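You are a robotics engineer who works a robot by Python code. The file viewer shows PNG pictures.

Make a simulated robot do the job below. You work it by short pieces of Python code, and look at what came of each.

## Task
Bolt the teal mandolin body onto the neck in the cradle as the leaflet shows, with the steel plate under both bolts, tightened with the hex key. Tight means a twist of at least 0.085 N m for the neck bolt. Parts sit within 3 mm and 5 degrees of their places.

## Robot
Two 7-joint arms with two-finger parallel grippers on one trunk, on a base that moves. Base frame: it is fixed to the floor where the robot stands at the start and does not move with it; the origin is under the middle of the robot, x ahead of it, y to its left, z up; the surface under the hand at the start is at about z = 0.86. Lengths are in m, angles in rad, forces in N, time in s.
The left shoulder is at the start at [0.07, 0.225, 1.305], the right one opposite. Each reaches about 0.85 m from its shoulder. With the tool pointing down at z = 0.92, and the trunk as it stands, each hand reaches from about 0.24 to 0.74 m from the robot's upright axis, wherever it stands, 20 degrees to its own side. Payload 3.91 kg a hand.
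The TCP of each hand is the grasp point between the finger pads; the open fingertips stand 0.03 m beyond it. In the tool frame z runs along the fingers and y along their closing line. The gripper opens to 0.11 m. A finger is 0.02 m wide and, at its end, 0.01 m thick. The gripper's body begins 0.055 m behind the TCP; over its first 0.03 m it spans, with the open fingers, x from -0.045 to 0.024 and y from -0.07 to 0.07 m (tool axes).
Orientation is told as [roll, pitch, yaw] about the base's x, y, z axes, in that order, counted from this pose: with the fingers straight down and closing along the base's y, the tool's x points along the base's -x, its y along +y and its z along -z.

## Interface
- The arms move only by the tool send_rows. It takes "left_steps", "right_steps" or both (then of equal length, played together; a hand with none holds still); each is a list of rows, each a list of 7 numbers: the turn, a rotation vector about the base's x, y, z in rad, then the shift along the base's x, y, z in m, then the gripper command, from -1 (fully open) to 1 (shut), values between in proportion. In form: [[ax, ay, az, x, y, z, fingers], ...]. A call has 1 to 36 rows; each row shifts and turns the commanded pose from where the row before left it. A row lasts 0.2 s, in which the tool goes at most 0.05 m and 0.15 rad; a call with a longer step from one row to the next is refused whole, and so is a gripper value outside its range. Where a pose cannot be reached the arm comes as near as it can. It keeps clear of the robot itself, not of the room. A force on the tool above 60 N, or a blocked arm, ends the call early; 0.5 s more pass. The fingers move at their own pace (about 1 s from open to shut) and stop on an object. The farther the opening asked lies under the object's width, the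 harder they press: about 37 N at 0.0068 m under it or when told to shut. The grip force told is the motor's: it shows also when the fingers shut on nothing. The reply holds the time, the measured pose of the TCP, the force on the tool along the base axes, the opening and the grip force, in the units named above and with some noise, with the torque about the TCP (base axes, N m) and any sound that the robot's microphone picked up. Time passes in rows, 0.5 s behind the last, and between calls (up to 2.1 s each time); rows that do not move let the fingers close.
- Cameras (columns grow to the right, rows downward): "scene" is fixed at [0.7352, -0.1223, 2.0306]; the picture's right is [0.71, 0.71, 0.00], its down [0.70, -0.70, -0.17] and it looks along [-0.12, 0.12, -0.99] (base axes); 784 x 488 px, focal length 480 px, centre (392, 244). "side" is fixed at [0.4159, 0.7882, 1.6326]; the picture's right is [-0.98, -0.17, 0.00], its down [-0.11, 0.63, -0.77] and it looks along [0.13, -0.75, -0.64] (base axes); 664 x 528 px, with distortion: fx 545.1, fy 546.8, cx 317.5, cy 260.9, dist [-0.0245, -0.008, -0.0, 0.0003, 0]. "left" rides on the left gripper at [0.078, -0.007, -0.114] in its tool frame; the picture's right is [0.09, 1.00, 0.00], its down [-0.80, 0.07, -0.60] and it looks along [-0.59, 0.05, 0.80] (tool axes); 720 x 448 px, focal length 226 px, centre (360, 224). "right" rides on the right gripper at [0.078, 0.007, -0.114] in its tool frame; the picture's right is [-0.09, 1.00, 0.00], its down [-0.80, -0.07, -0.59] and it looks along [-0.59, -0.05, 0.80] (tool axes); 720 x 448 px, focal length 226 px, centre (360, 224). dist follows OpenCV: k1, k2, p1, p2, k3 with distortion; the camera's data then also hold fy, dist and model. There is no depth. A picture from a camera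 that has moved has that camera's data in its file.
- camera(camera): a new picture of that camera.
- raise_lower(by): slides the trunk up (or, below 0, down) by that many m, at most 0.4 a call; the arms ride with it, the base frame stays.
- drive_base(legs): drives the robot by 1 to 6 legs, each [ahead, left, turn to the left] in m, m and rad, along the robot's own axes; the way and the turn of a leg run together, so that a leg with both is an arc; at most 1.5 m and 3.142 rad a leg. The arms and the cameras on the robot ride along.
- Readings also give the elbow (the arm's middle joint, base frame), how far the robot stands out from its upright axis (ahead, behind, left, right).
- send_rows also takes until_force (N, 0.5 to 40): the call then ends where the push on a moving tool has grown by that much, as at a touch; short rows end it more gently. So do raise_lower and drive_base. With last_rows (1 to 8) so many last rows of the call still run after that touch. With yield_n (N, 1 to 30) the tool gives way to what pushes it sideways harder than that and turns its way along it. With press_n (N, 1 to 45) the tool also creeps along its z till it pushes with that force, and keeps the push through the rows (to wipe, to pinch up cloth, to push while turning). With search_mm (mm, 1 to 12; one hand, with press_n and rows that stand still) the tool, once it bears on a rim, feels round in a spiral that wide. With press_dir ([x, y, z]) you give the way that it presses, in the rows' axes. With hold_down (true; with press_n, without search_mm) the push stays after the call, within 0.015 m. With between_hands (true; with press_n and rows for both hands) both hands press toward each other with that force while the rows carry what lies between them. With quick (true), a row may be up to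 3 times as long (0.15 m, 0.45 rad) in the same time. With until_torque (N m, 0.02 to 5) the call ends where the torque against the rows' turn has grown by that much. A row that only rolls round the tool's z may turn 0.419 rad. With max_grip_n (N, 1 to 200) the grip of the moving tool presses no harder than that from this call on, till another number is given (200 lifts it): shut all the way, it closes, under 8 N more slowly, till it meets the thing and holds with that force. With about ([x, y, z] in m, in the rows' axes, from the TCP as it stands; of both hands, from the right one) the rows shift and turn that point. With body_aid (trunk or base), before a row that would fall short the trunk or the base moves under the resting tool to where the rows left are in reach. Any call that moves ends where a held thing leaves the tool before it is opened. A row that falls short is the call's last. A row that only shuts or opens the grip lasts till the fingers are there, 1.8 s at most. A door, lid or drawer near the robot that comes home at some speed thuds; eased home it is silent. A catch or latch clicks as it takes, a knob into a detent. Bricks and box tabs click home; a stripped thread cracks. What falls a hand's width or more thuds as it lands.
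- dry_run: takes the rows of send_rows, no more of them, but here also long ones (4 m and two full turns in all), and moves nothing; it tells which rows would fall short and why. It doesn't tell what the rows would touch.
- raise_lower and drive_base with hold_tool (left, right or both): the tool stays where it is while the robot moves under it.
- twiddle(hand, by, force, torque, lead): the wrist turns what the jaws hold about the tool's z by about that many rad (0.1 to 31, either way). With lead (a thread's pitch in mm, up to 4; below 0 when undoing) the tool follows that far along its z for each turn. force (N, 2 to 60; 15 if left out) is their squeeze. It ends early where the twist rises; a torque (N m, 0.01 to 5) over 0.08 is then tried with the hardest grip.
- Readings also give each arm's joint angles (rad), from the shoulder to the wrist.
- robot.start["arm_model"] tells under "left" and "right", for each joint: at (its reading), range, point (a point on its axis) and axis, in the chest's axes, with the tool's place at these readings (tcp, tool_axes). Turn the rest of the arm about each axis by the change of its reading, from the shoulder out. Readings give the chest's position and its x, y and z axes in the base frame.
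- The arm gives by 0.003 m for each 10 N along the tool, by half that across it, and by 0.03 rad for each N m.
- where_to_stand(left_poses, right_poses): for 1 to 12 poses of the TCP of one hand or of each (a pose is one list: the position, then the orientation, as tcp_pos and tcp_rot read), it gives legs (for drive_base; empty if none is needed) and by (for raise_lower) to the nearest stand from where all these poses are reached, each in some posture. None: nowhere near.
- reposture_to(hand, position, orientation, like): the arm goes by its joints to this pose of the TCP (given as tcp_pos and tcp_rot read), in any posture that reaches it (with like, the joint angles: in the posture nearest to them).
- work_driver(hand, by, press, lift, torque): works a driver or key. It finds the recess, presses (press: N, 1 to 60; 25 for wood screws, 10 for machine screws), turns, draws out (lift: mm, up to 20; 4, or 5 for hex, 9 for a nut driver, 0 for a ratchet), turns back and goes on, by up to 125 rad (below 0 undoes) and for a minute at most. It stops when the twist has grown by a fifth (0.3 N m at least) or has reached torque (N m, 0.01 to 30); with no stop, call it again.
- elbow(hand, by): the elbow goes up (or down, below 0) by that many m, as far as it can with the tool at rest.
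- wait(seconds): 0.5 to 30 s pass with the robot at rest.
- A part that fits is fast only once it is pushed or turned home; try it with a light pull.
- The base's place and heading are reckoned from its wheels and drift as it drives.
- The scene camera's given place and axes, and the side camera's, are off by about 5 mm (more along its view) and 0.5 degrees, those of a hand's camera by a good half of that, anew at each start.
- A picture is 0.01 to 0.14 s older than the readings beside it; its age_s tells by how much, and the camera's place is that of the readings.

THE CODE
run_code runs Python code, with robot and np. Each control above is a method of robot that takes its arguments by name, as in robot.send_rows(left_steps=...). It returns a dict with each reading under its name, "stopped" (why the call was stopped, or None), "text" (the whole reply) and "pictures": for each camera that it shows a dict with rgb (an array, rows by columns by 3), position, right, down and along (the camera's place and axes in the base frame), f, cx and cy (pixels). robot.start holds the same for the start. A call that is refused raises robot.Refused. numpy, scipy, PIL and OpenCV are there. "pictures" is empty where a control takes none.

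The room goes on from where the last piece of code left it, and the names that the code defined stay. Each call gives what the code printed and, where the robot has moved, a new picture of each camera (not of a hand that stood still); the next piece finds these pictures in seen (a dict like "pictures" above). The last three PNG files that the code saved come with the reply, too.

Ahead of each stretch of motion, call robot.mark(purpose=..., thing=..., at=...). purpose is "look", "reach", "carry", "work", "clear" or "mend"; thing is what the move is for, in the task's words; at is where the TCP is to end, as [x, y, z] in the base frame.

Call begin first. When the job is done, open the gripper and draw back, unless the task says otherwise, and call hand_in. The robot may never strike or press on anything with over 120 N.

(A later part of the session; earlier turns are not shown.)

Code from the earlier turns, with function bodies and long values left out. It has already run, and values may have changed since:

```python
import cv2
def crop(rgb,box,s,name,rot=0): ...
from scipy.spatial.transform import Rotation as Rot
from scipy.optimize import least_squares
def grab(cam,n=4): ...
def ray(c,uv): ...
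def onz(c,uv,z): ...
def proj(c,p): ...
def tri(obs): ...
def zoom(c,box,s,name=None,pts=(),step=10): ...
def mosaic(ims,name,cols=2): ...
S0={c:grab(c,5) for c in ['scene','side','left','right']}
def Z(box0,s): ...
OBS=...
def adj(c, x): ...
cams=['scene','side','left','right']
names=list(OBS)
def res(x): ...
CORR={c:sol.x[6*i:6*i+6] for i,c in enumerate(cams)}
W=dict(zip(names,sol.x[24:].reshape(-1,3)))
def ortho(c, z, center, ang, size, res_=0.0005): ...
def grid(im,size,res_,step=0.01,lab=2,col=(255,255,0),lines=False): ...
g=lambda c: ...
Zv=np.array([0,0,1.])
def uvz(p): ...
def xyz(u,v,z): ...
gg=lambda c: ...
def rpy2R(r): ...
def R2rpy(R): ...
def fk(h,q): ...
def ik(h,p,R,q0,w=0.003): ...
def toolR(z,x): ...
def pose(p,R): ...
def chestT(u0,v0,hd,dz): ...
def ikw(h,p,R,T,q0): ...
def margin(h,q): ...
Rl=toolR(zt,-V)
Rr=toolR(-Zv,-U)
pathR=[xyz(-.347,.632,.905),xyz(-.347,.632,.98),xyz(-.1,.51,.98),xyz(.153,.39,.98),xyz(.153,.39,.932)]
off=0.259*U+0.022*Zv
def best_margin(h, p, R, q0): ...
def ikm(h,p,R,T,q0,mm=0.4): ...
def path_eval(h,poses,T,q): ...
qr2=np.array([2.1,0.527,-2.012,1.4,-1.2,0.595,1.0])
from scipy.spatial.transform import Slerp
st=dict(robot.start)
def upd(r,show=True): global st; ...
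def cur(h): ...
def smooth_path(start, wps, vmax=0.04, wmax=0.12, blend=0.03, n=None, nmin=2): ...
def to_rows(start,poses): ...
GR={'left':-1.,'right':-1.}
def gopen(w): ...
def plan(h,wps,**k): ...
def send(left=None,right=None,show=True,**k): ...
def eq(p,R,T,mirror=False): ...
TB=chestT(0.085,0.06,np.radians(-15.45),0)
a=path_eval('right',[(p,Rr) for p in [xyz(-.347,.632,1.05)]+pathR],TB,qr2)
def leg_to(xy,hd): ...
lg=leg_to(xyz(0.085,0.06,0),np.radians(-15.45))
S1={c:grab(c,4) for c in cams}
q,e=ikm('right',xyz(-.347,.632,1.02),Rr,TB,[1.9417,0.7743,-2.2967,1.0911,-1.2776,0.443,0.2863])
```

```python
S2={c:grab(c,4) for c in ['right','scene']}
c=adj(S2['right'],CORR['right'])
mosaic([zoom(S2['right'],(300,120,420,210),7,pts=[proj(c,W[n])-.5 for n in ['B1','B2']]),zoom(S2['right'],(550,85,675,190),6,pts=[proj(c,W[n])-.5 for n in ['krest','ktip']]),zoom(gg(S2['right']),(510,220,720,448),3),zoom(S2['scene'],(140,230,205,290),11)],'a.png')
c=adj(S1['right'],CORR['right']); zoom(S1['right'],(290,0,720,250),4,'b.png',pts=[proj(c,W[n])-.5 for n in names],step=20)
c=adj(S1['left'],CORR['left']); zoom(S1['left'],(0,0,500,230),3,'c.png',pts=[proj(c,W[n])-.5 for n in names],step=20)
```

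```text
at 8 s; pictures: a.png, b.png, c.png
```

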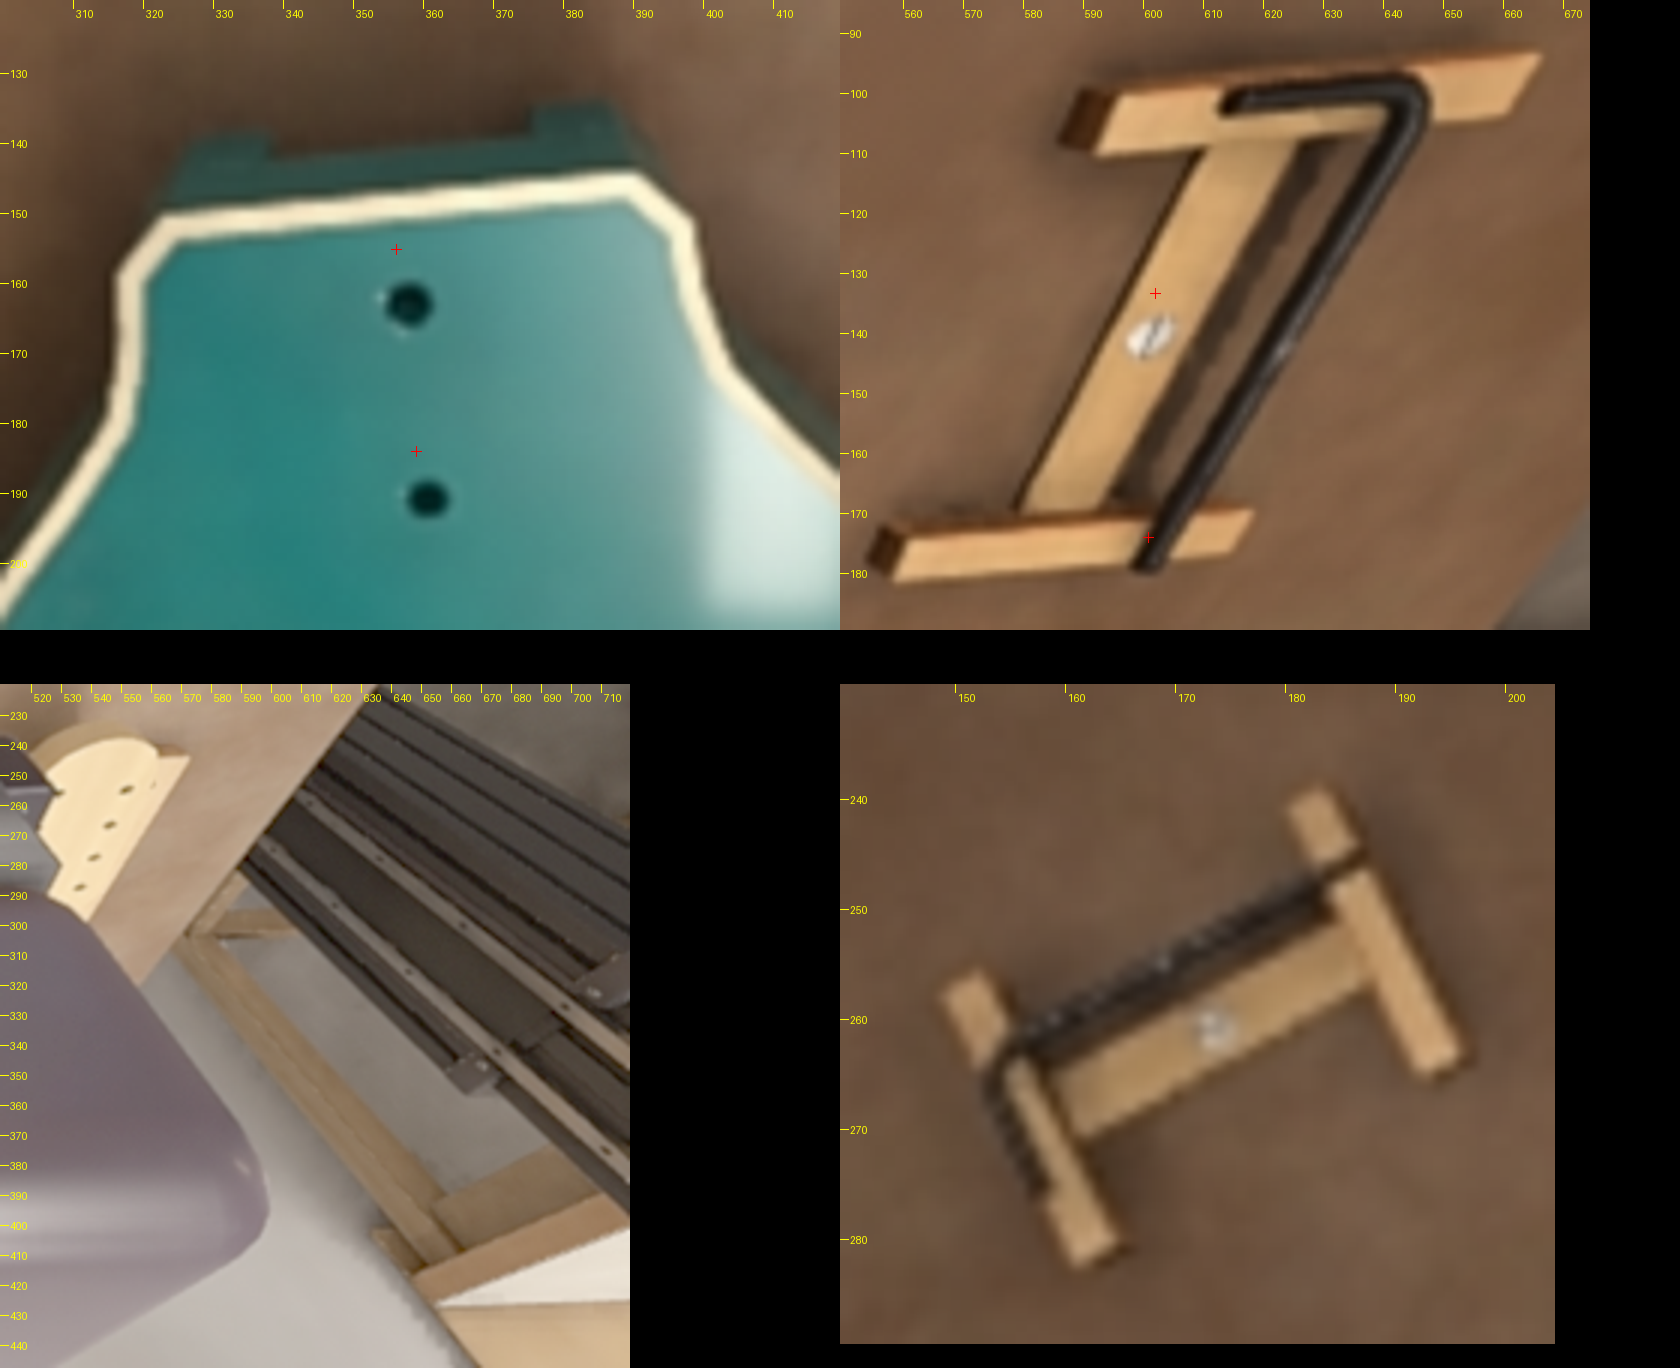

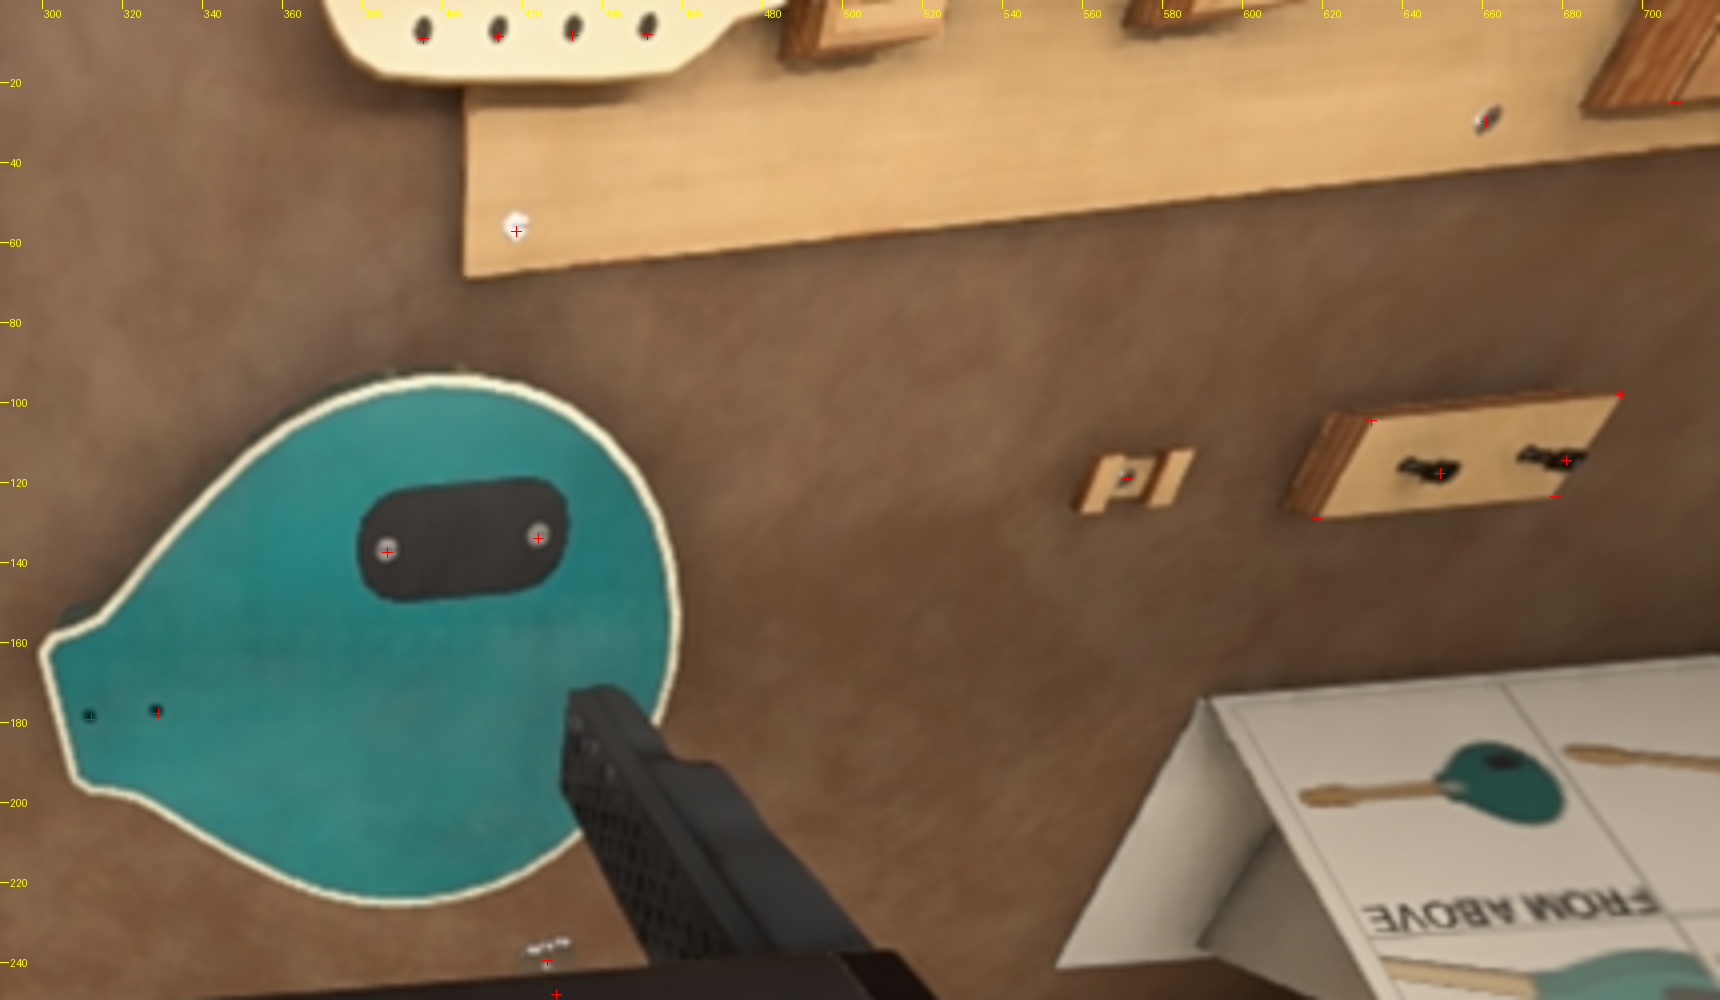

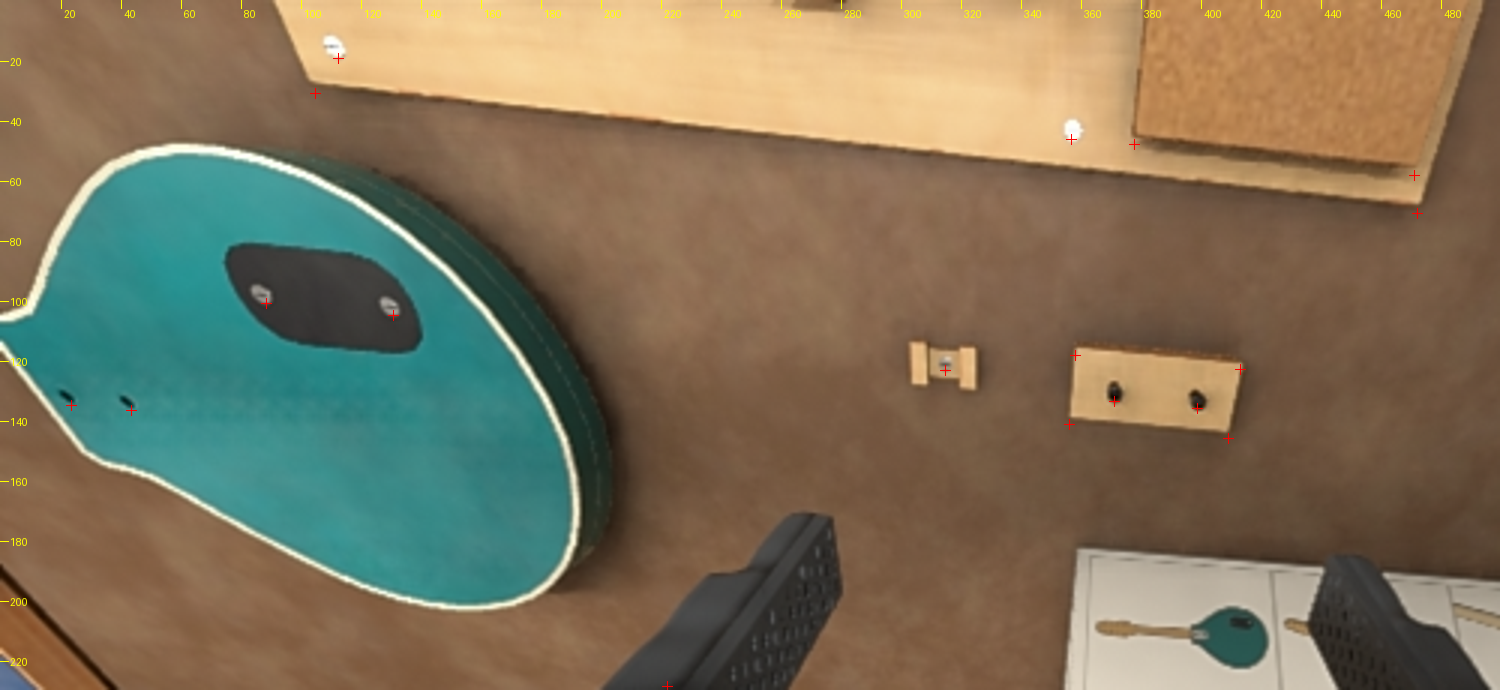

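```python
def handcam_nom(h):
    c=S0[h]; p=np.array(robot.start[h+'_tcp_pos']); R=rpy2R(robot.start[h+'_tcp_rot'])
    return dict(position=R.T@(c['position']-p),right=R.T@c['right'],down=R.T@c['down'],along=R.T@c['along'],f=c['f'],cx=c['cx'],cy=c['cy'])
HN={h:handcam_nom(h) for h in ('left','right')}
print(HN)
for S in (S1,S2): print(S['right']['position'],S['right']['along'],S['right']['r'].keys())
ims=[]
for h,S in (('right',S1),('left',S1)):
    for sg in (-1,1):
        pts=[proj(HN[h],[x,sg*y,0.03])-.5 for x in (-.01,.01) for y in (0.055,0.065)]
        m=np.mean(pts,0).astype(int)
        ims.append(zoom(gg(S[h]),(m[0]-35,m[1]-25,m[0]+35,m[1]+45),10,pts=pts)); print(h,sg,m-[35,25],np.array(pts)+.5)
mosaic(ims,'a.png')
```

```text
{'left': {'position': array([ 0.0756, -0.008 , -0.1134]), 'right': array([0.0885, 0.996 , 0.0009]), 'down': array([-0.8021,  0.0718, -0.5929]), 'along': array([-0.5906,  0.0518,  0.8053]), 'f': 225.8, 'cx': 360.0, 'cy': 224.0}, 'right': {'position': array([ 0.0777,  0.0066, -0.1132]), 'right': array([-0.0858,  0.9963, -0.0012]), 'down': array([-0.8017, -0.0698, -0.5936]), 'along': array([-0.5916, -0.0499,  0.8048]), 'f': 225.8, 'cx': 360.0, 'cy': 224.0}}
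[ 0.3704 -0.3513  1.3089] [ 0.5558 -0.2071 -0.8051] dict_keys(['stopped', 'text', 'taken'])
[ 0.4882 -0.5756  1.1339] [ 0.2072  0.5571 -0.8043] dict_keys(['stopped', 'text', 'taken'])
right -1 [242 173] [[288.3688 210.1961]
 [275.4013 211.1595]
 [280.5718 186.3078]
 [266.6632 187.418 ]]
right 1 [409 160] [[436.1945 199.2134]
 [450.1231 198.1786]
 [439.5564 173.6178]
 [454.5774 172.4189]]
left -1 [240 157] [[285.0804 196.7552]
 [271.0533 195.6748]
 [281.8836 170.7733]
 [266.7503 169.5196]]
left 1 [408 171] [[433.7154 208.2029]
 [446.7332 209.2056]
 [441.7814 184.0194]
 [455.7459 185.1762]]
at 8 s; pictures: a.png
```

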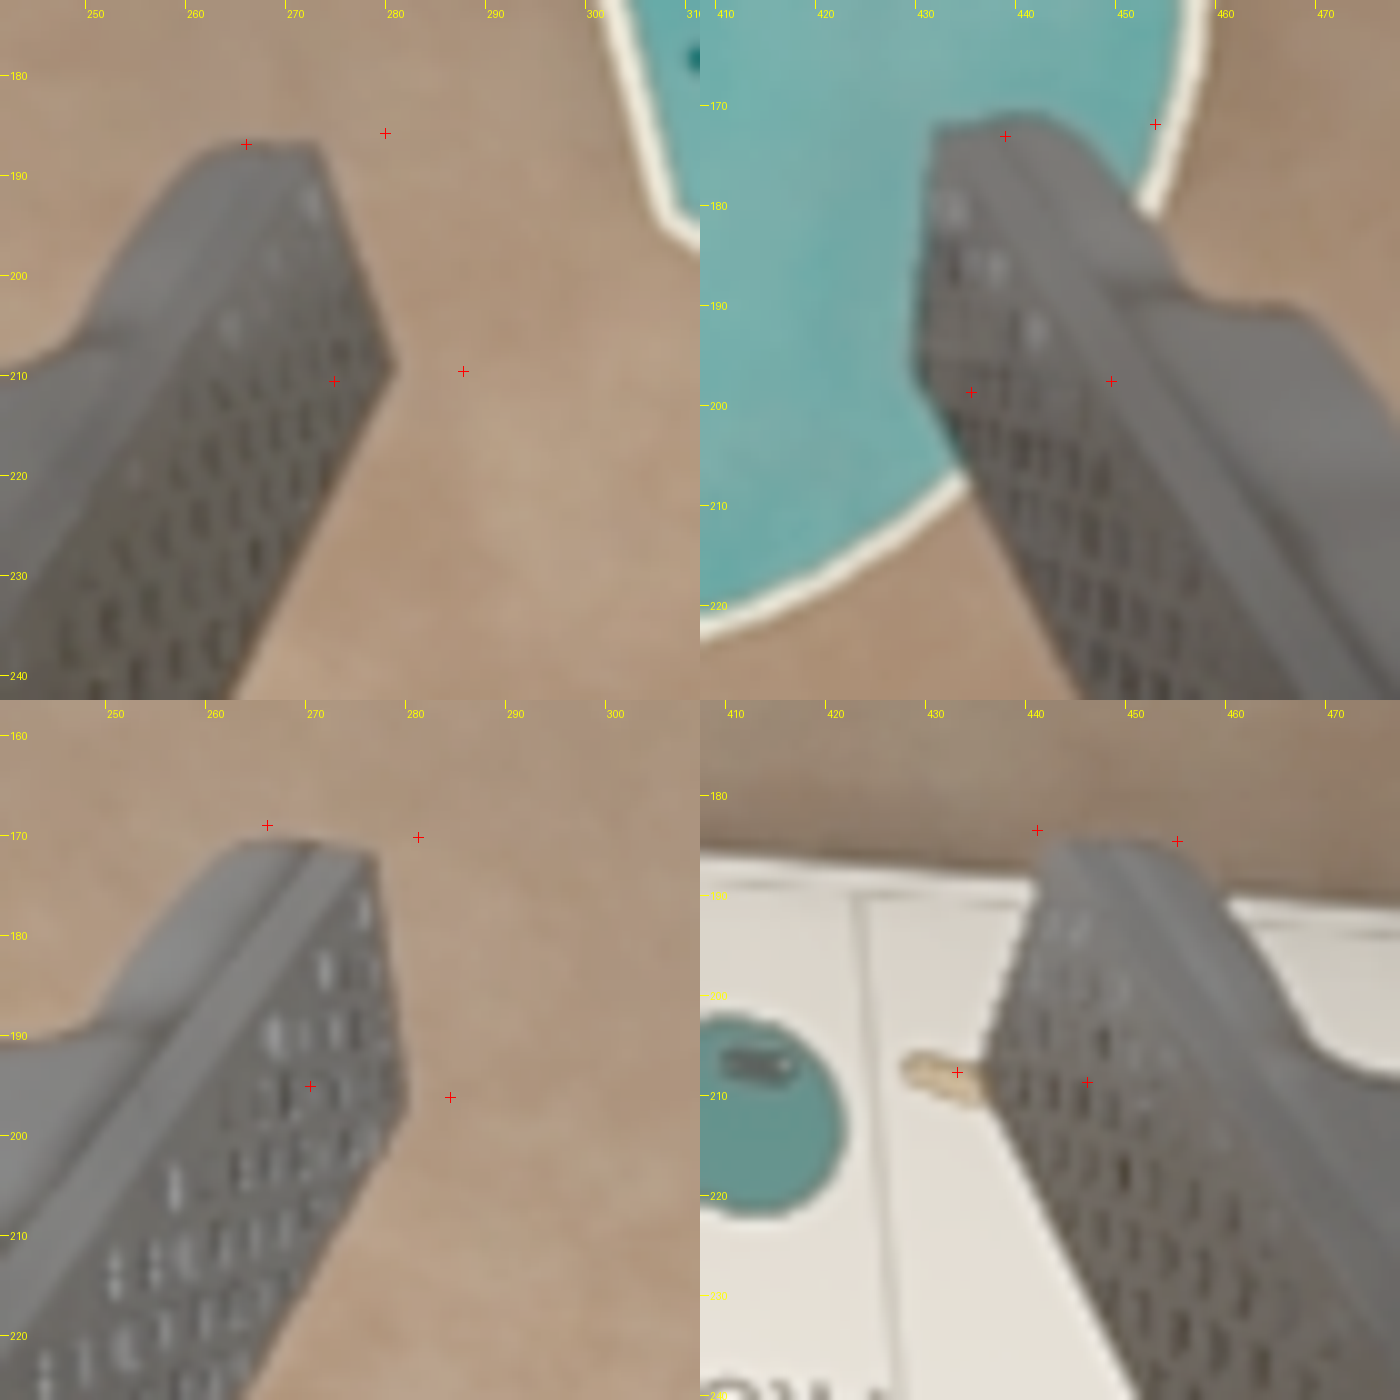

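```python
for i in range(3):
    r=upd(robot.wait(seconds=0.5),False)
    for h in ('left','right'):
        c=robot.camera(camera=h)['pictures'][h]; p,R=cur(h)
        print(h,p,st[h+'_tcp_rot'],c['position'],R.T@(c['position']-p),R.T@c['along'],R.T@c['right'])
```

```text
left [0.5942 0.077  1.2073] [0.002, 0.002, -0.269] [0.517  0.0903 1.3214] [ 0.0782 -0.0075 -0.114 ] [-0.5925  0.0516  0.8039] [0.0891 0.996  0.0016]
right [ 0.5163 -0.503   1.0191] [0.001, 0.0, 1.305] [ 0.4883 -0.5759  1.1338] [ 0.0777  0.008  -0.1147] [-0.5925 -0.0547  0.8038] [-0.0902  0.996   0.0013]
left [0.5941 0.077  1.2073] [0.002, 0.002, -0.269] [0.5169 0.0903 1.3214] [ 0.0782 -0.0075 -0.114 ] [-0.5926  0.0517  0.8038] [0.089  0.996  0.0016]
right [ 0.5162 -0.5029  1.0191] [0.001, 0.0, 1.305] [ 0.4882 -0.5759  1.1338] [ 0.0778  0.008  -0.1147] [-0.5924 -0.0546  0.8038] [-0.0902  0.996   0.0012]
left [0.5941 0.077  1.2073] [0.002, 0.002, -0.269] [0.5169 0.0903 1.3214] [ 0.0782 -0.0075 -0.114 ] [-0.5926  0.0517  0.8038] [0.089  0.996  0.0016]
right [ 0.5162 -0.5029  1.0191] [0.001, 0.0, 1.305] [ 0.4882 -0.5759  1.1338] [ 0.0778  0.008  -0.1147] [-0.5924 -0.0546  0.8038] [-0.0902  0.996   0.0012]
at 9 s; pictures: scene, side
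```

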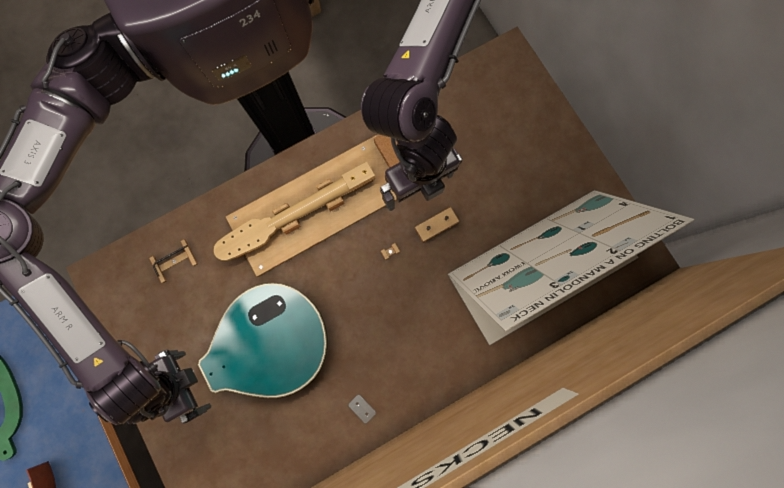

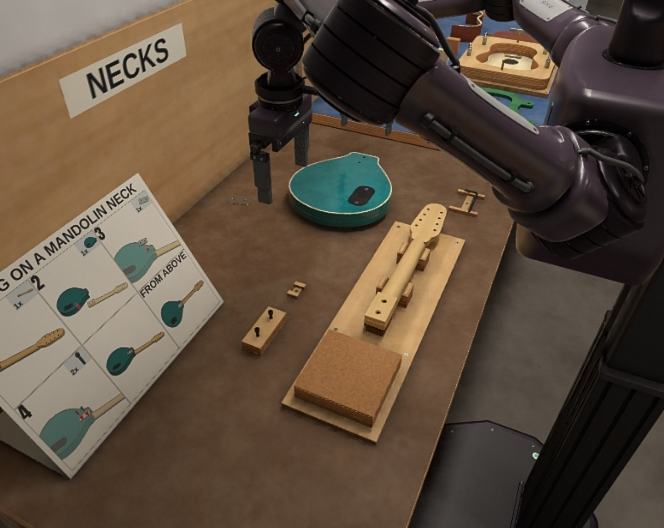

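```python
def nomcam(h):
    s=1 if h=='right' else -1
    return dict(position=np.array([0.0778,0.0073*s,-0.114]),right=np.array([-0.0885*s,0.996,0.0005]),down=np.array([-0.801,-0.0712*s,-0.594]),along=np.array([-0.592,-0.0522*s,0.8042]),f=225.8,cx=360.,cy=224.)
HN={h:nomcam(h) for h in ('left','right')}
VIEWS=[]  # dict(cam=, c=, epoch=, obs={}, tcp=)
for cname in cams:
    VIEWS.append(dict(cam=cname,c=S0[cname],epoch=0,obs={n:o[cname] for n,o in OBS.items() if cname in o and n!='ktip'}))
a=Z((290,0),4); VIEWS.append(dict(cam='right',c=S1['right'],epoch=1,obs={'h1':a(423,29),'h2':a(498,28),'h3':a(573,27),'h4':a(649,25),'scrC':a(516,225),'brdC':a(464,279),'scrB':a(1487,119),'cov1':a(386,549),'cov2':a(538,534),'B1':a(89,716),'B2':a(156,710),'rest':a(1127,476),'blkA':a(1372,419),'blkB':a(1625,393),'blkD':a(1320,519),'blkC':a(1556,498)}))
a=Z((0,0),3); VIEWS.append(dict(cam='left',c=S1['left'],epoch=1,obs={'scrC':a(333,46),'brdC':a(309,82),'scrB':a(1072,129),'brdB':a(1421,205),'cov1':a(261,294),'cov2':a(390,306),'B1':a(66,396),'B2':a(127,402),'rest':a(945,363),'blkA':a(1075,347),'blkB':a(1242,361),'blkC':a(1229,432),'blkD':a(1070,416),'bolt1':a(1114,394),'bolt2':a(1198,401)}))
a=Z((300,120),7); b=Z((550-140,85),6); d=Z((140-840/11,230-684/11),11)
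VIEWS.append(dict(cam='right',c=S2['right'],epoch=1,obs={'B1':a(409,304),'B2':a(428,499),'krest':b(1151,336),'k1':b(1117,95),'k2':b(1096,156),'k3':b(1543,52),'k4':b(1507,113),'k5':b(909,539),'k6':b(892,583),'k7':b(1256,510),'k8':b(1231,551)}))
VIEWS[0]['obs'].update({'k1':d(1079,1272),'k2':d(1120,1250),'k3':d(941,990),'k4':d(982,968),'k5':d(1424,1079),'k6':d(1464,1056),'k7':d(1286,806),'k8':d(1326,785)})
FT={'right':[((.01,-.055,.03),(273.9,187.0)),((-.01,-.055,.03),(281.5,209.7)),((.01,.055,.03),(432.0,172.0)),((-.01,.055,.03),(430.1,197.3))],
    'left':[((.01,-.055,.03),(277.7,171.8)),((-.01,-.055,.03),(281.0,197.2)),((.01,.055,.03),(443.2,185.0)),((-.01,.055,.03),(436.1,208.2))]}
def moved(c,dr):
    # dr=(dx,dy,dth) about the point (0.08,0.06): reported frame -> frame of the newest epoch
    Rz=Rot.from_euler('z',dr[2]).as_matrix(); o=np.array([.08,.06,0]); q=dict(c)
    q['position']=Rz@(c['position']-o)+o+[dr[0],dr[1],0]
    for k in ('right','down','along'): q[k]=Rz@c[k]
    return q
def BA(VIEWS,ref,groups,verbose=True,W0={}):
    nm=sorted({n for v in VIEWS for n in v['obs'] if sum(n in w['obs'] for w in VIEWS)>1})
    eps=sorted({v['epoch'] for v in VIEWS}-{ref})
    X0=np.array([W0[n] if n in W0 else tri([(v['c'],v['obs'][n]) for v in VIEWS if n in v['obs']])[0] for n in nm]); idx={n:i for i,n in enumerate(nm)}
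    nv=len(VIEWS); o1=24; o2=o1+3*len(eps); o3=o2+6*nv
    def cams_(x):
        out=[]
        for j,v in enumerate(VIEWS):
            i=cams.index(v['cam']); c=adj(v['c'],x[6*i:6*i+6]+x[o2+6*j:o2+6*j+6])
            if v['epoch']!=ref: k=eps.index(v['epoch']); c=moved(c,x[o1+3*k:o1+3*k+3])
            out.append(c)
        return out
    def res(x):
        X=x[o3+3:].reshape(-1,3); r=[]; ft=x[o3:o3+3]
        for j,(v,c) in enumerate(zip(VIEWS,cams_(x))):
            ns=[n for n in v['obs'] if n in idx]
            r.append(((proj(c,X[[idx[n] for n in ns]])-np.array([v['obs'][n] for n in ns]))/0.3).ravel())
            s=1 if v['cam'] in HN else 0.01
            r.append(x[o2+6*j:o2+6*j+6]/(s*np.array([.002]*3+[.0008]*3)))
        for i,cn in enumerate(cams):
            k=1 if i<2 else .6
            r.append(x[6*i:6*i+6]/(k*np.array([.007]*3+[.005,.005,.008])))
            if cn in HN:
                c=adj(HN[cn],x[6*i:6*i+6])
                for p,uv in FT[cn]:
                    p=np.array(p)+[np.sign(p[0])*ft[0],np.sign(p[1])*ft[1],ft[2]]
                    r.append((proj(c,p)-uv)/0.4)
        r.append(ft/[.0005,.0003,.0007]); r.append((x[o1:o2].reshape(-1,3)/[.005,.005,.008]).ravel())
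        for g_ in groups:
            z=np.array([X[idx[n],2] for n in g_ if n in idx]); r.append((z-z.mean())/0.0004)
        return np.concatenate(r)
    s=least_squares(res,np.r_[np.zeros(o3+3),X0.ravel()],loss='soft_l1',f_scale=2,x_scale=0.001,max_nfev=25)
    x=s.x; Wn=dict(zip(nm,x[o3+3:].reshape(-1,3))); CR={c:x[6*i:6*i+6] for i,c in enumerate(cams)}; cs=cams_(x)
    if verbose:
        print(CR); print('drift',x[o1:o2],'ft',x[o3:o3+3],'cost',s.cost)
        for j,(v,c) in enumerate(zip(VIEWS,cs)):
            e=np.array([proj(c,Wn[n])-v['obs'][n] for n in v['obs'] if n in Wn]); print(v['cam'],v['epoch'],x[o2+6*j:o2+6*j+6],'rms %.2f max %.2f'%(e.std(),abs(e).max()))
    return Wn,CR,cs,x[o1:o2]
GROUPS=[['scrA','scrB','scrC','scrD'],['brdA','brdB','brdC','brdD'],['corkA','corkB','corkC','corkD'],['cov1','cov2','B1','B2'],['k%d'%i for i in range(1,9)],['blkA','blkB','blkC','blkD'],['rest','krest']]
W1,CR,cs,dr=BA(VIEWS,1,GROUPS)
for n in W1: print(n,uvz(W1[n]))
```

```text
{'scene': array([-0.0024, -0.0085,  0.0034, -0.0012,  0.0025,  0.0122]), 'side': array([-0.0025,  0.0017, -0.0004, -0.0018,  0.0008, -0.0041]), 'left': array([ 0.0003, -0.0028,  0.003 ,  0.0002,  0.0001,  0.0062]), 'right': array([-0.0002,  0.0024,  0.01  ,  0.004 ,  0.0003, -0.0001])}
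drift [-0.002   0.0007 -0.0009] ft [-0.0005  0.0004 -0.0001] cost 60.232186746419515
scene 0 [-0. -0.  0. -0.  0.  0.] rms 0.17 max 0.57
side 0 [-0.  0. -0. -0.  0. -0.] rms 0.14 max 0.38
left 0 [ 0.0012 -0.0003  0.0001 -0.0003 -0.0005 -0.0004] rms 0.14 max 0.42
right 0 [-0.0021  0.0004  0.0011  0.0005  0.0007 -0.0001] rms 0.18 max 0.77
right 1 [ 0.0008  0.0013 -0.0006  0.001   0.      0.0003] rms 0.17 max 0.43
left 1 [-0.0005 -0.0006  0.0001 -0.     -0.     -0.0003] rms 0.12 max 0.33
right 1 [ 0.0012  0.0002  0.0008 -0.0001 -0.0011 -0.0002] rms 0.08 max 0.23
B1 [-0.3389  0.6277  0.9123]
B2 [-0.3068  0.6279  0.9121]
N1 [0.1573 0.3898 0.9173]
N2 [0.1894 0.3901 0.9174]
P1 [-0.0929  0.8509  0.8595]
P2 [-0.0847  0.8824  0.859 ]
blkA [0.2304 0.5602 0.8795]
blkB [0.3305 0.5596 0.8799]
blkC [0.3313 0.6007 0.8804]
blkD [0.2303 0.6002 0.88  ]
bolt1 [0.2554 0.5804 0.8951]
bolt2 [0.3054 0.5802 0.8959]
brdA [0.4114 0.3061 0.8696]
brdB [0.4112 0.4756 0.8698]
brdC [-0.1586  0.4734  0.8696]
brdD [-0.1581  0.304   0.8697]
corkA [0.2524 0.3206 0.9004]
corkB [0.3912 0.3216 0.9008]
corkC [0.3905 0.4603 0.9004]
corkD [0.2512 0.4601 0.9004]
cov1 [-0.1966  0.5643  0.912 ]
cov2 [-0.1324  0.5646  0.912 ]
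h1 [-0.1807  0.4039  0.9104]
h2 [-0.1567  0.4058  0.9103]
h3 [-0.1327  0.4077  0.9102]
h4 [-0.1085  0.4097  0.9105]
heelA [0.1374 0.3701 0.9163]
heelB [0.2063 0.3701 0.9164]
heelC [0.2069 0.4102 0.9176]
heelD [0.1374 0.4097 0.9169]
k1 [-0.3653  0.3737  0.8675]
k2 [-0.3555  0.3727  0.8676]
k3 [-0.3651  0.3029  0.8673]
k4 [-0.3556  0.3026  0.8673]
k5 [-0.2813  0.3735  0.8673]
k6 [-0.2712  0.373   0.8675]
k7 [-0.2811  0.3034  0.8674]
k8 [-0.2717  0.3032  0.8673]
krest [-0.3185  0.3384  0.8611]
rest [0.1507 0.5793 0.8613]
scrA [0.2216 0.3202 0.8699]
scrB [0.2207 0.4599 0.8699]
scrC [-0.1391  0.4585  0.8701]
scrD [-0.1383  0.3183  0.8701]
at 9 s; pictures: none, as the robot has not moved
```

```python
dd=W1['brdB']-W1['brdC']; A_=np.arctan2(dd[1],dd[0]); print(np.degrees(A_))
U=np.array([np.cos(A_),np.sin(A_),0]); V=np.array([np.sin(A_),-np.cos(A_),0])
# outline of the body from the right-hand picture at the start
def outline(c,z,cen,r0=0.09,r1=0.15,angs=np.radians(np.arange(-100,101,5))):
    out=[]; im=c['rgb'].astype(np.float32)
    for a in angs:
        d=np.cos(a)*U+np.sin(a)*V; rs=np.arange(r0,r1,0.0001); P_=np.array([cen[0],cen[1],z])+rs[:,None]*d
        uv=(proj(c,P_)-.5).astype(np.float32); val=cv2.remap(im[...,0],uv[None,:,0],uv[None,:,1],cv2.INTER_CUBIC)[0]
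        i=val.argmax(); w=np.maximum(val-(val[i]-40),0); out.append(P_[0]+d*((w*(rs-r0)).sum()/w.sum()))
    return np.array(out)
cen=W1['B1']+0.155*U
for j in (0,3):
    o=outline(cs[j],0.912,cen); ou=np.array([uvz(p) for p in o]); print(ou[[2,20,38]], (ou[2,1]+ou[38,1])/2)
for n in ['B1','B2','N1','N2']: print(n,uvz(W1[n]))
B1=uvz(W1['B1']); TAIL=ou[20,0]+0.0015; print('tail',TAIL,TAIL-B1[0])
th=np.radians(55); Rl=toolR(-np.sin(th)*U-np.cos(th)*Zv,-V); Rr=toolR(-Zv,-U)
pR=xyz(B1[0]-0.003,B1[1],0.908); pL=xyz(TAIL+0.012,B1[1],0.943)
rl=plan('left',[(xyz(TAIL+0.04,B1[1],1.0),Rl,-1),(pL,Rl,-1)],vmax=0.035)
rr=plan('right',[(xyz(B1[0]-0.003,B1[1],0.96),Rr,-1),(pR,Rr,-1)],n=len(rl))
print(len(rl)); print(robot.dry_run(left_steps=rl,right_steps=rr)['text'])
```

```text
74.33136661817295
[[-0.1815  0.5261  0.912 ]
 [-0.0639  0.629   0.912 ]
 [-0.1815  0.7547  0.912 ]] 0.6403679091550755
[[-0.1815  0.5039  0.912 ]
 [-0.0635  0.629   0.912 ]
 [-0.1815  0.7555  0.912 ]] 0.6297098226887021
B1 [-0.3365  0.629   0.9123]
B2 [-0.3044  0.6291  0.9121]
N1 [0.1588 0.3892 0.9173]
N2 [0.1909 0.3893 0.9174]
tail -0.0619947398646498 0.27451159127216573
14
every row is in reach
at 9 s; pictures: scene, side
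```

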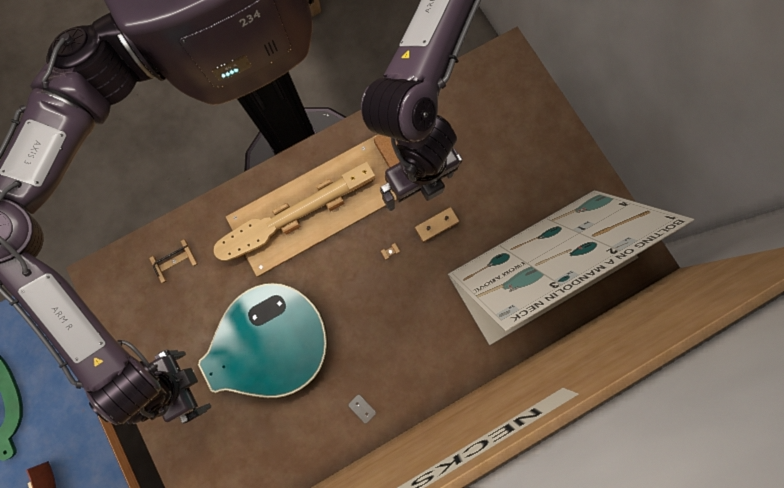

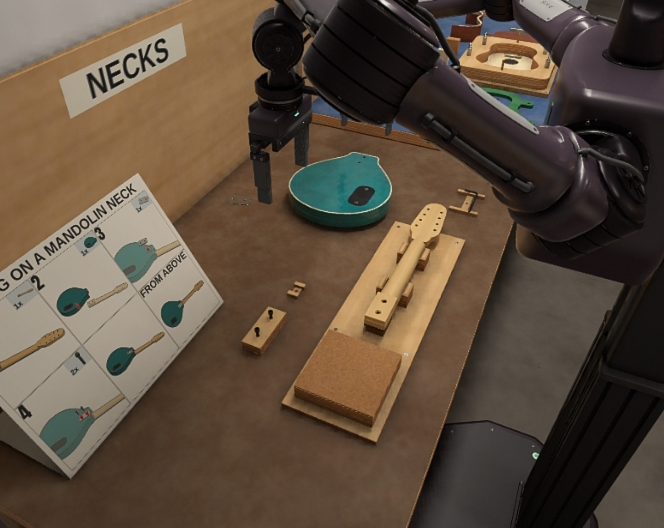

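```python
robot.mark(purpose='reach',thing='teal mandolin body',at=pR.tolist())
r=send(left=rl,right=rr)
print(uvz(cur('left')[0]),uvz(pL),uvz(cur('right')[0]),uvz(pR))
```

```text
time: 12.6
left_tcp_pos: [0.5931, -0.2184, 0.9437]
left_tcp_rot: [-0.96, 0.002, -0.27]
left_contact_force: [0.5, -0.4, 1.0]
left_wrist_torque: [0.01, -0.01, -0.02]
left_opening: 0.1099
left_grasp_force: 0.0
left_joint angles: [1.312, 0.187, -1.855, 1.058, -0.344, 0.497, 2.655]
left_elbow: [0.4958, 0.2215, 1.2225]
right_tcp_pos: [0.5139, -0.4966, 0.909]
right_tcp_rot: [0.002, -0.003, 1.294]
right_contact_force: [0.3, 0.1, -0.1]
right_wrist_torque: [0.0, -0.03, -0.02]
right_opening: 0.1099
right_grasp_force: 0.0
right_joint angles: [1.592, 0.775, -2.159, 1.016, -1.072, 0.302, 0.325]
right_elbow: [0.2563, -0.4227, 1.2966]
left joints allow a turn about the tool's z of: [6.283, -1.571]
right joints allow a turn about the tool's z of: [2.967, -3.491]
trunk travel left (down, up): [-0.8, 0.14]
robot x, y, heading: [0.0838, 0.0591, -0.267]
stands out: [0.636, 0.265, 0.337, 0.528]
chest position: [0.0877, 0.0588, 1.3038]
chest axes: [[0.9643, -0.2647, -0.0051], [0.2647, 0.9643, 0.0016], [0.0045, -0.0029, 1.0]]
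[-0.0501  0.63    0.9437] [-0.05   0.629  0.943] [-0.3394  0.6289  0.909 ] [-0.3395  0.629   0.908 ]
at 13 s; pictures: scene, right, left, side
```

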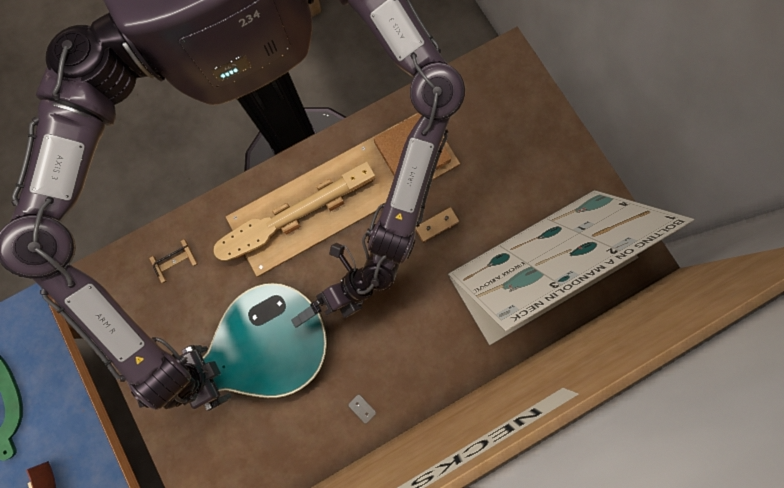

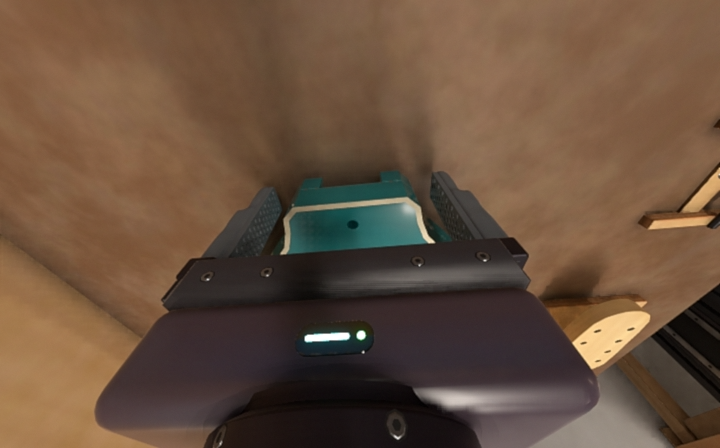

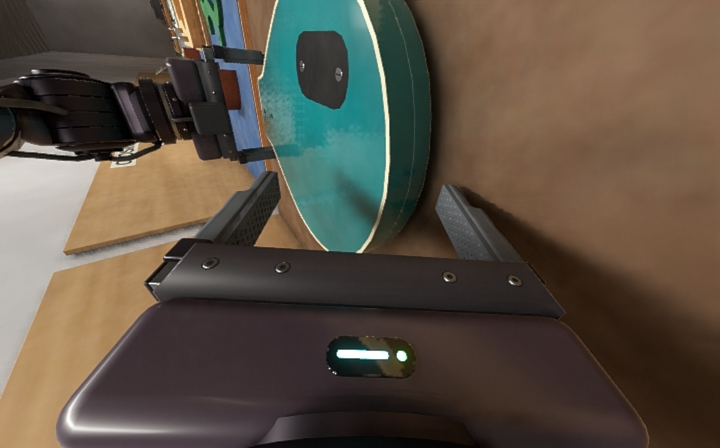

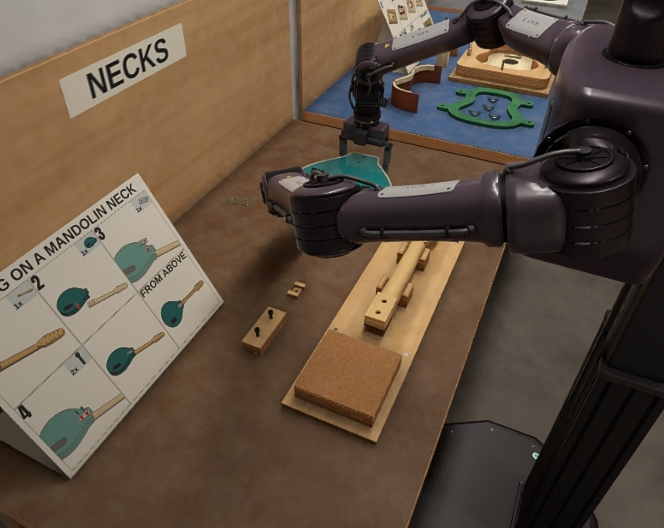

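```python
S3={c:grab(c,4) for c in ['left','right']}
def cal(c,name): return adj(c,CR[name])
cl=cal(S3['left'],'left'); cr_=cal(S3['right'],'right')
o=outline(cs[3],0.912,cen,angs=np.radians(np.arange(-60,61,5)))
oo=o+0.0015*(o-[cen[0],cen[1],.912])/np.linalg.norm(o-[cen[0],cen[1],.912],axis=1)[:,None]
pts=list(proj(cl,o)-.5)+list(proj(cl,oo-0.038*Zv)-.5)+[proj(cl,W1[n])-.5 for n in ('cov1','cov2')]
zoom(gg(S3['left']),(280,0,520,260),5,'a.png',pts=pts)
zoom(gg(S3['right']),(250,150,470,265),7,'b.png',pts=[proj(cr_,W1['B1'])-.5])
```

```text
at 13 s; pictures: a.png, b.png
```

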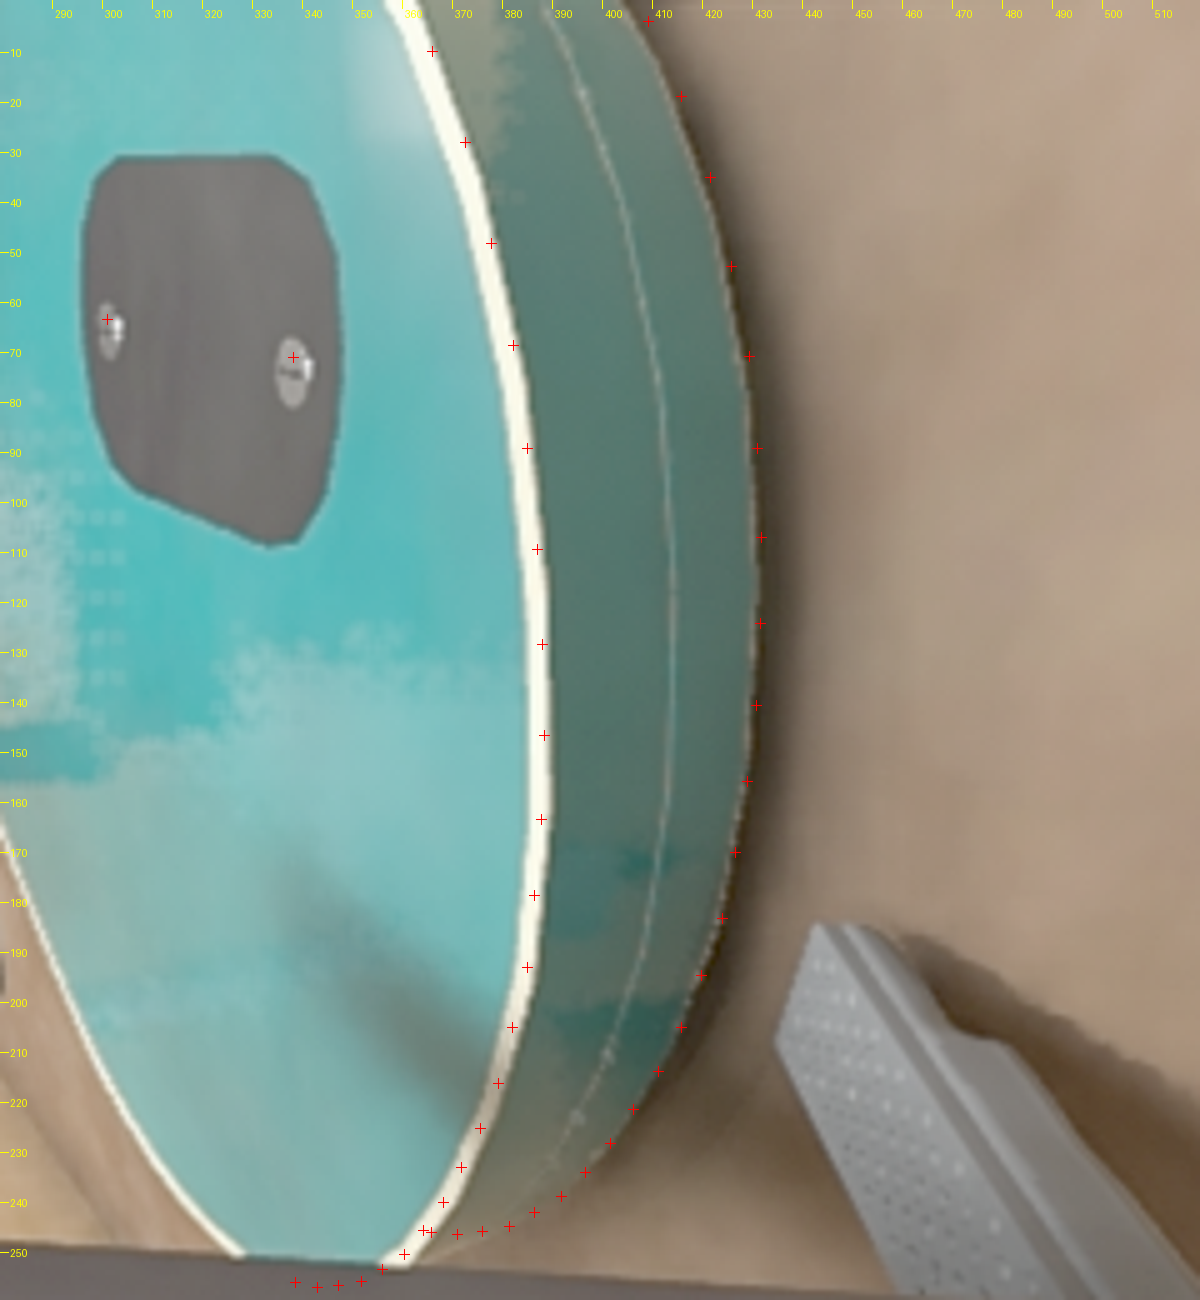

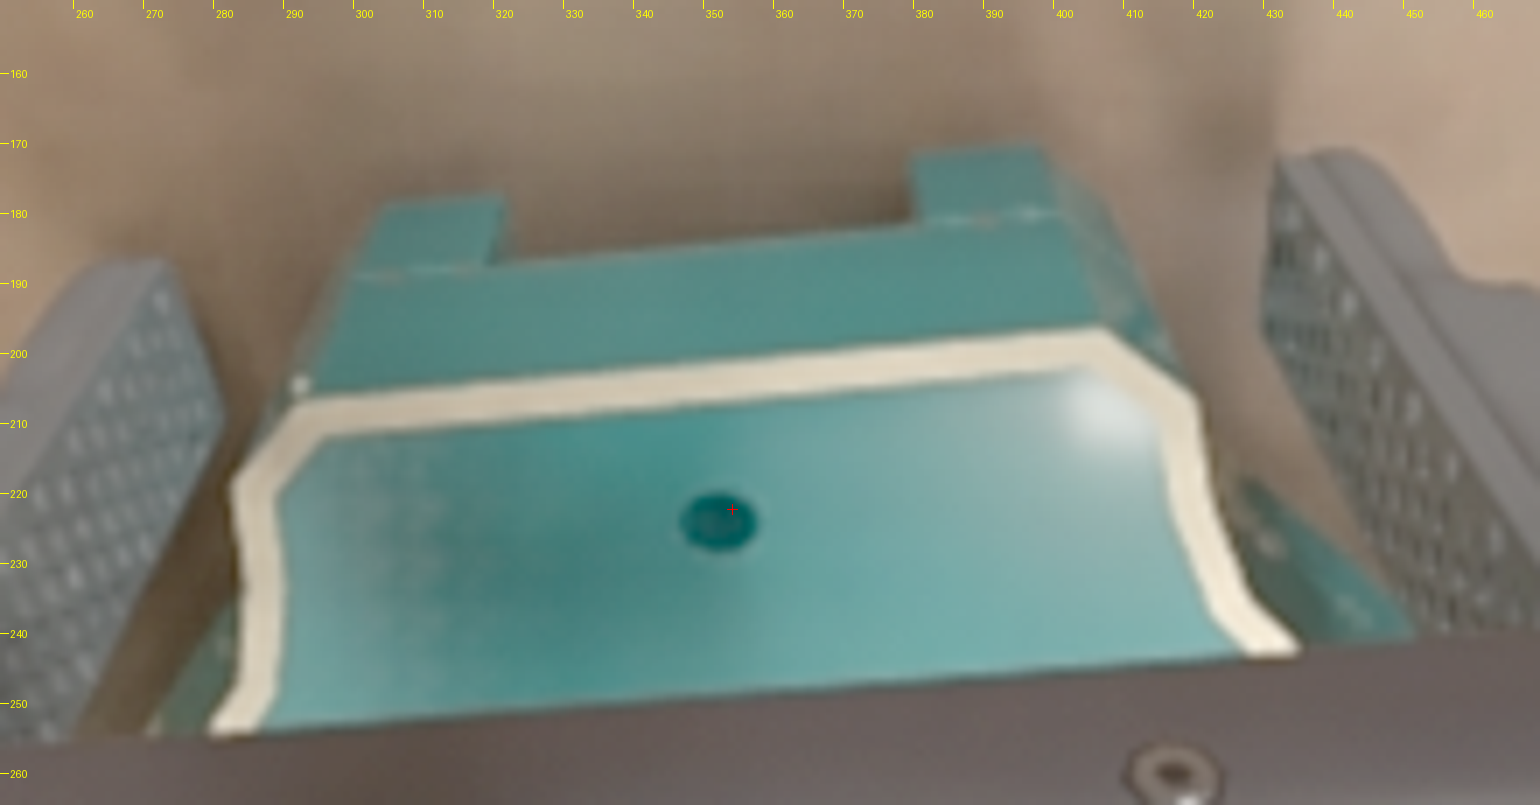

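```python
pR=xyz(B1[0]-0.003,B1[1]+0.001,0.9085)
robot.mark(purpose='reach',thing='teal mandolin body',at=xyz(TAIL-0.014,0.630,0.930).tolist())
rl=plan('left',[(xyz(TAIL+0.003,0.630,0.9305),Rl,-1),(xyz(TAIL-0.004,0.630,0.930),Rl,-1)],n=7,blend=0.004)
rr=plan('right',[(pR,Rr,-1)],n=2)+[[0,0,0,0,0,0,1]]*5
for k in rr: k[6]=1
r=send(left=rl,right=rr)
print(uvz(cur('left')[0]),uvz(cur('right')[0]))
```

```text
time: 14.5
left_tcp_pos: [0.5886, -0.2311, 0.931]
left_tcp_rot: [-0.949, 0.0, -0.276]
left_contact_force: [1.1, 4.7, 4.5]
left_wrist_torque: [0.4, -0.13, -0.01]
left_opening: 0.1098
left_grasp_force: 0.1
left_joint angles: [1.288, 0.126, -1.862, 0.984, -0.349, 0.501, 2.641]
left_elbow: [0.4911, 0.2019, 1.217]
right_tcp_pos: [0.5138, -0.4954, 0.9082]
right_tcp_rot: [0.0, -0.001, 1.292]
right_contact_force: [-0.3, -0.4, 0.8]
right_wrist_torque: [-0.21, -0.65, -0.05]
right_opening: 0.0884
right_grasp_force: 36.5
right_joint angles: [1.588, 0.773, -2.159, 1.014, -1.07, 0.302, 0.325]
right_elbow: [0.2564, -0.426, 1.2952]
left joints allow a turn about the tool's z of: [6.283, -1.745]
right joints allow a turn about the tool's z of: [2.967, -3.491]
trunk travel left (down, up): [-0.8, 0.14]
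robot x, y, heading: [0.0838, 0.0592, -0.267]
stands out: [0.625, 0.265, 0.32, 0.528]
chest position: [0.0873, 0.0595, 1.303]
chest axes: [[0.9643, -0.2647, -0.0045], [0.2647, 0.9643, 0.0012], [0.004, -0.0023, 1.0]]
[-0.0635  0.6291  0.931 ] [-0.3382  0.6285  0.9082]
at 15 s; pictures: scene, right, left, side
```

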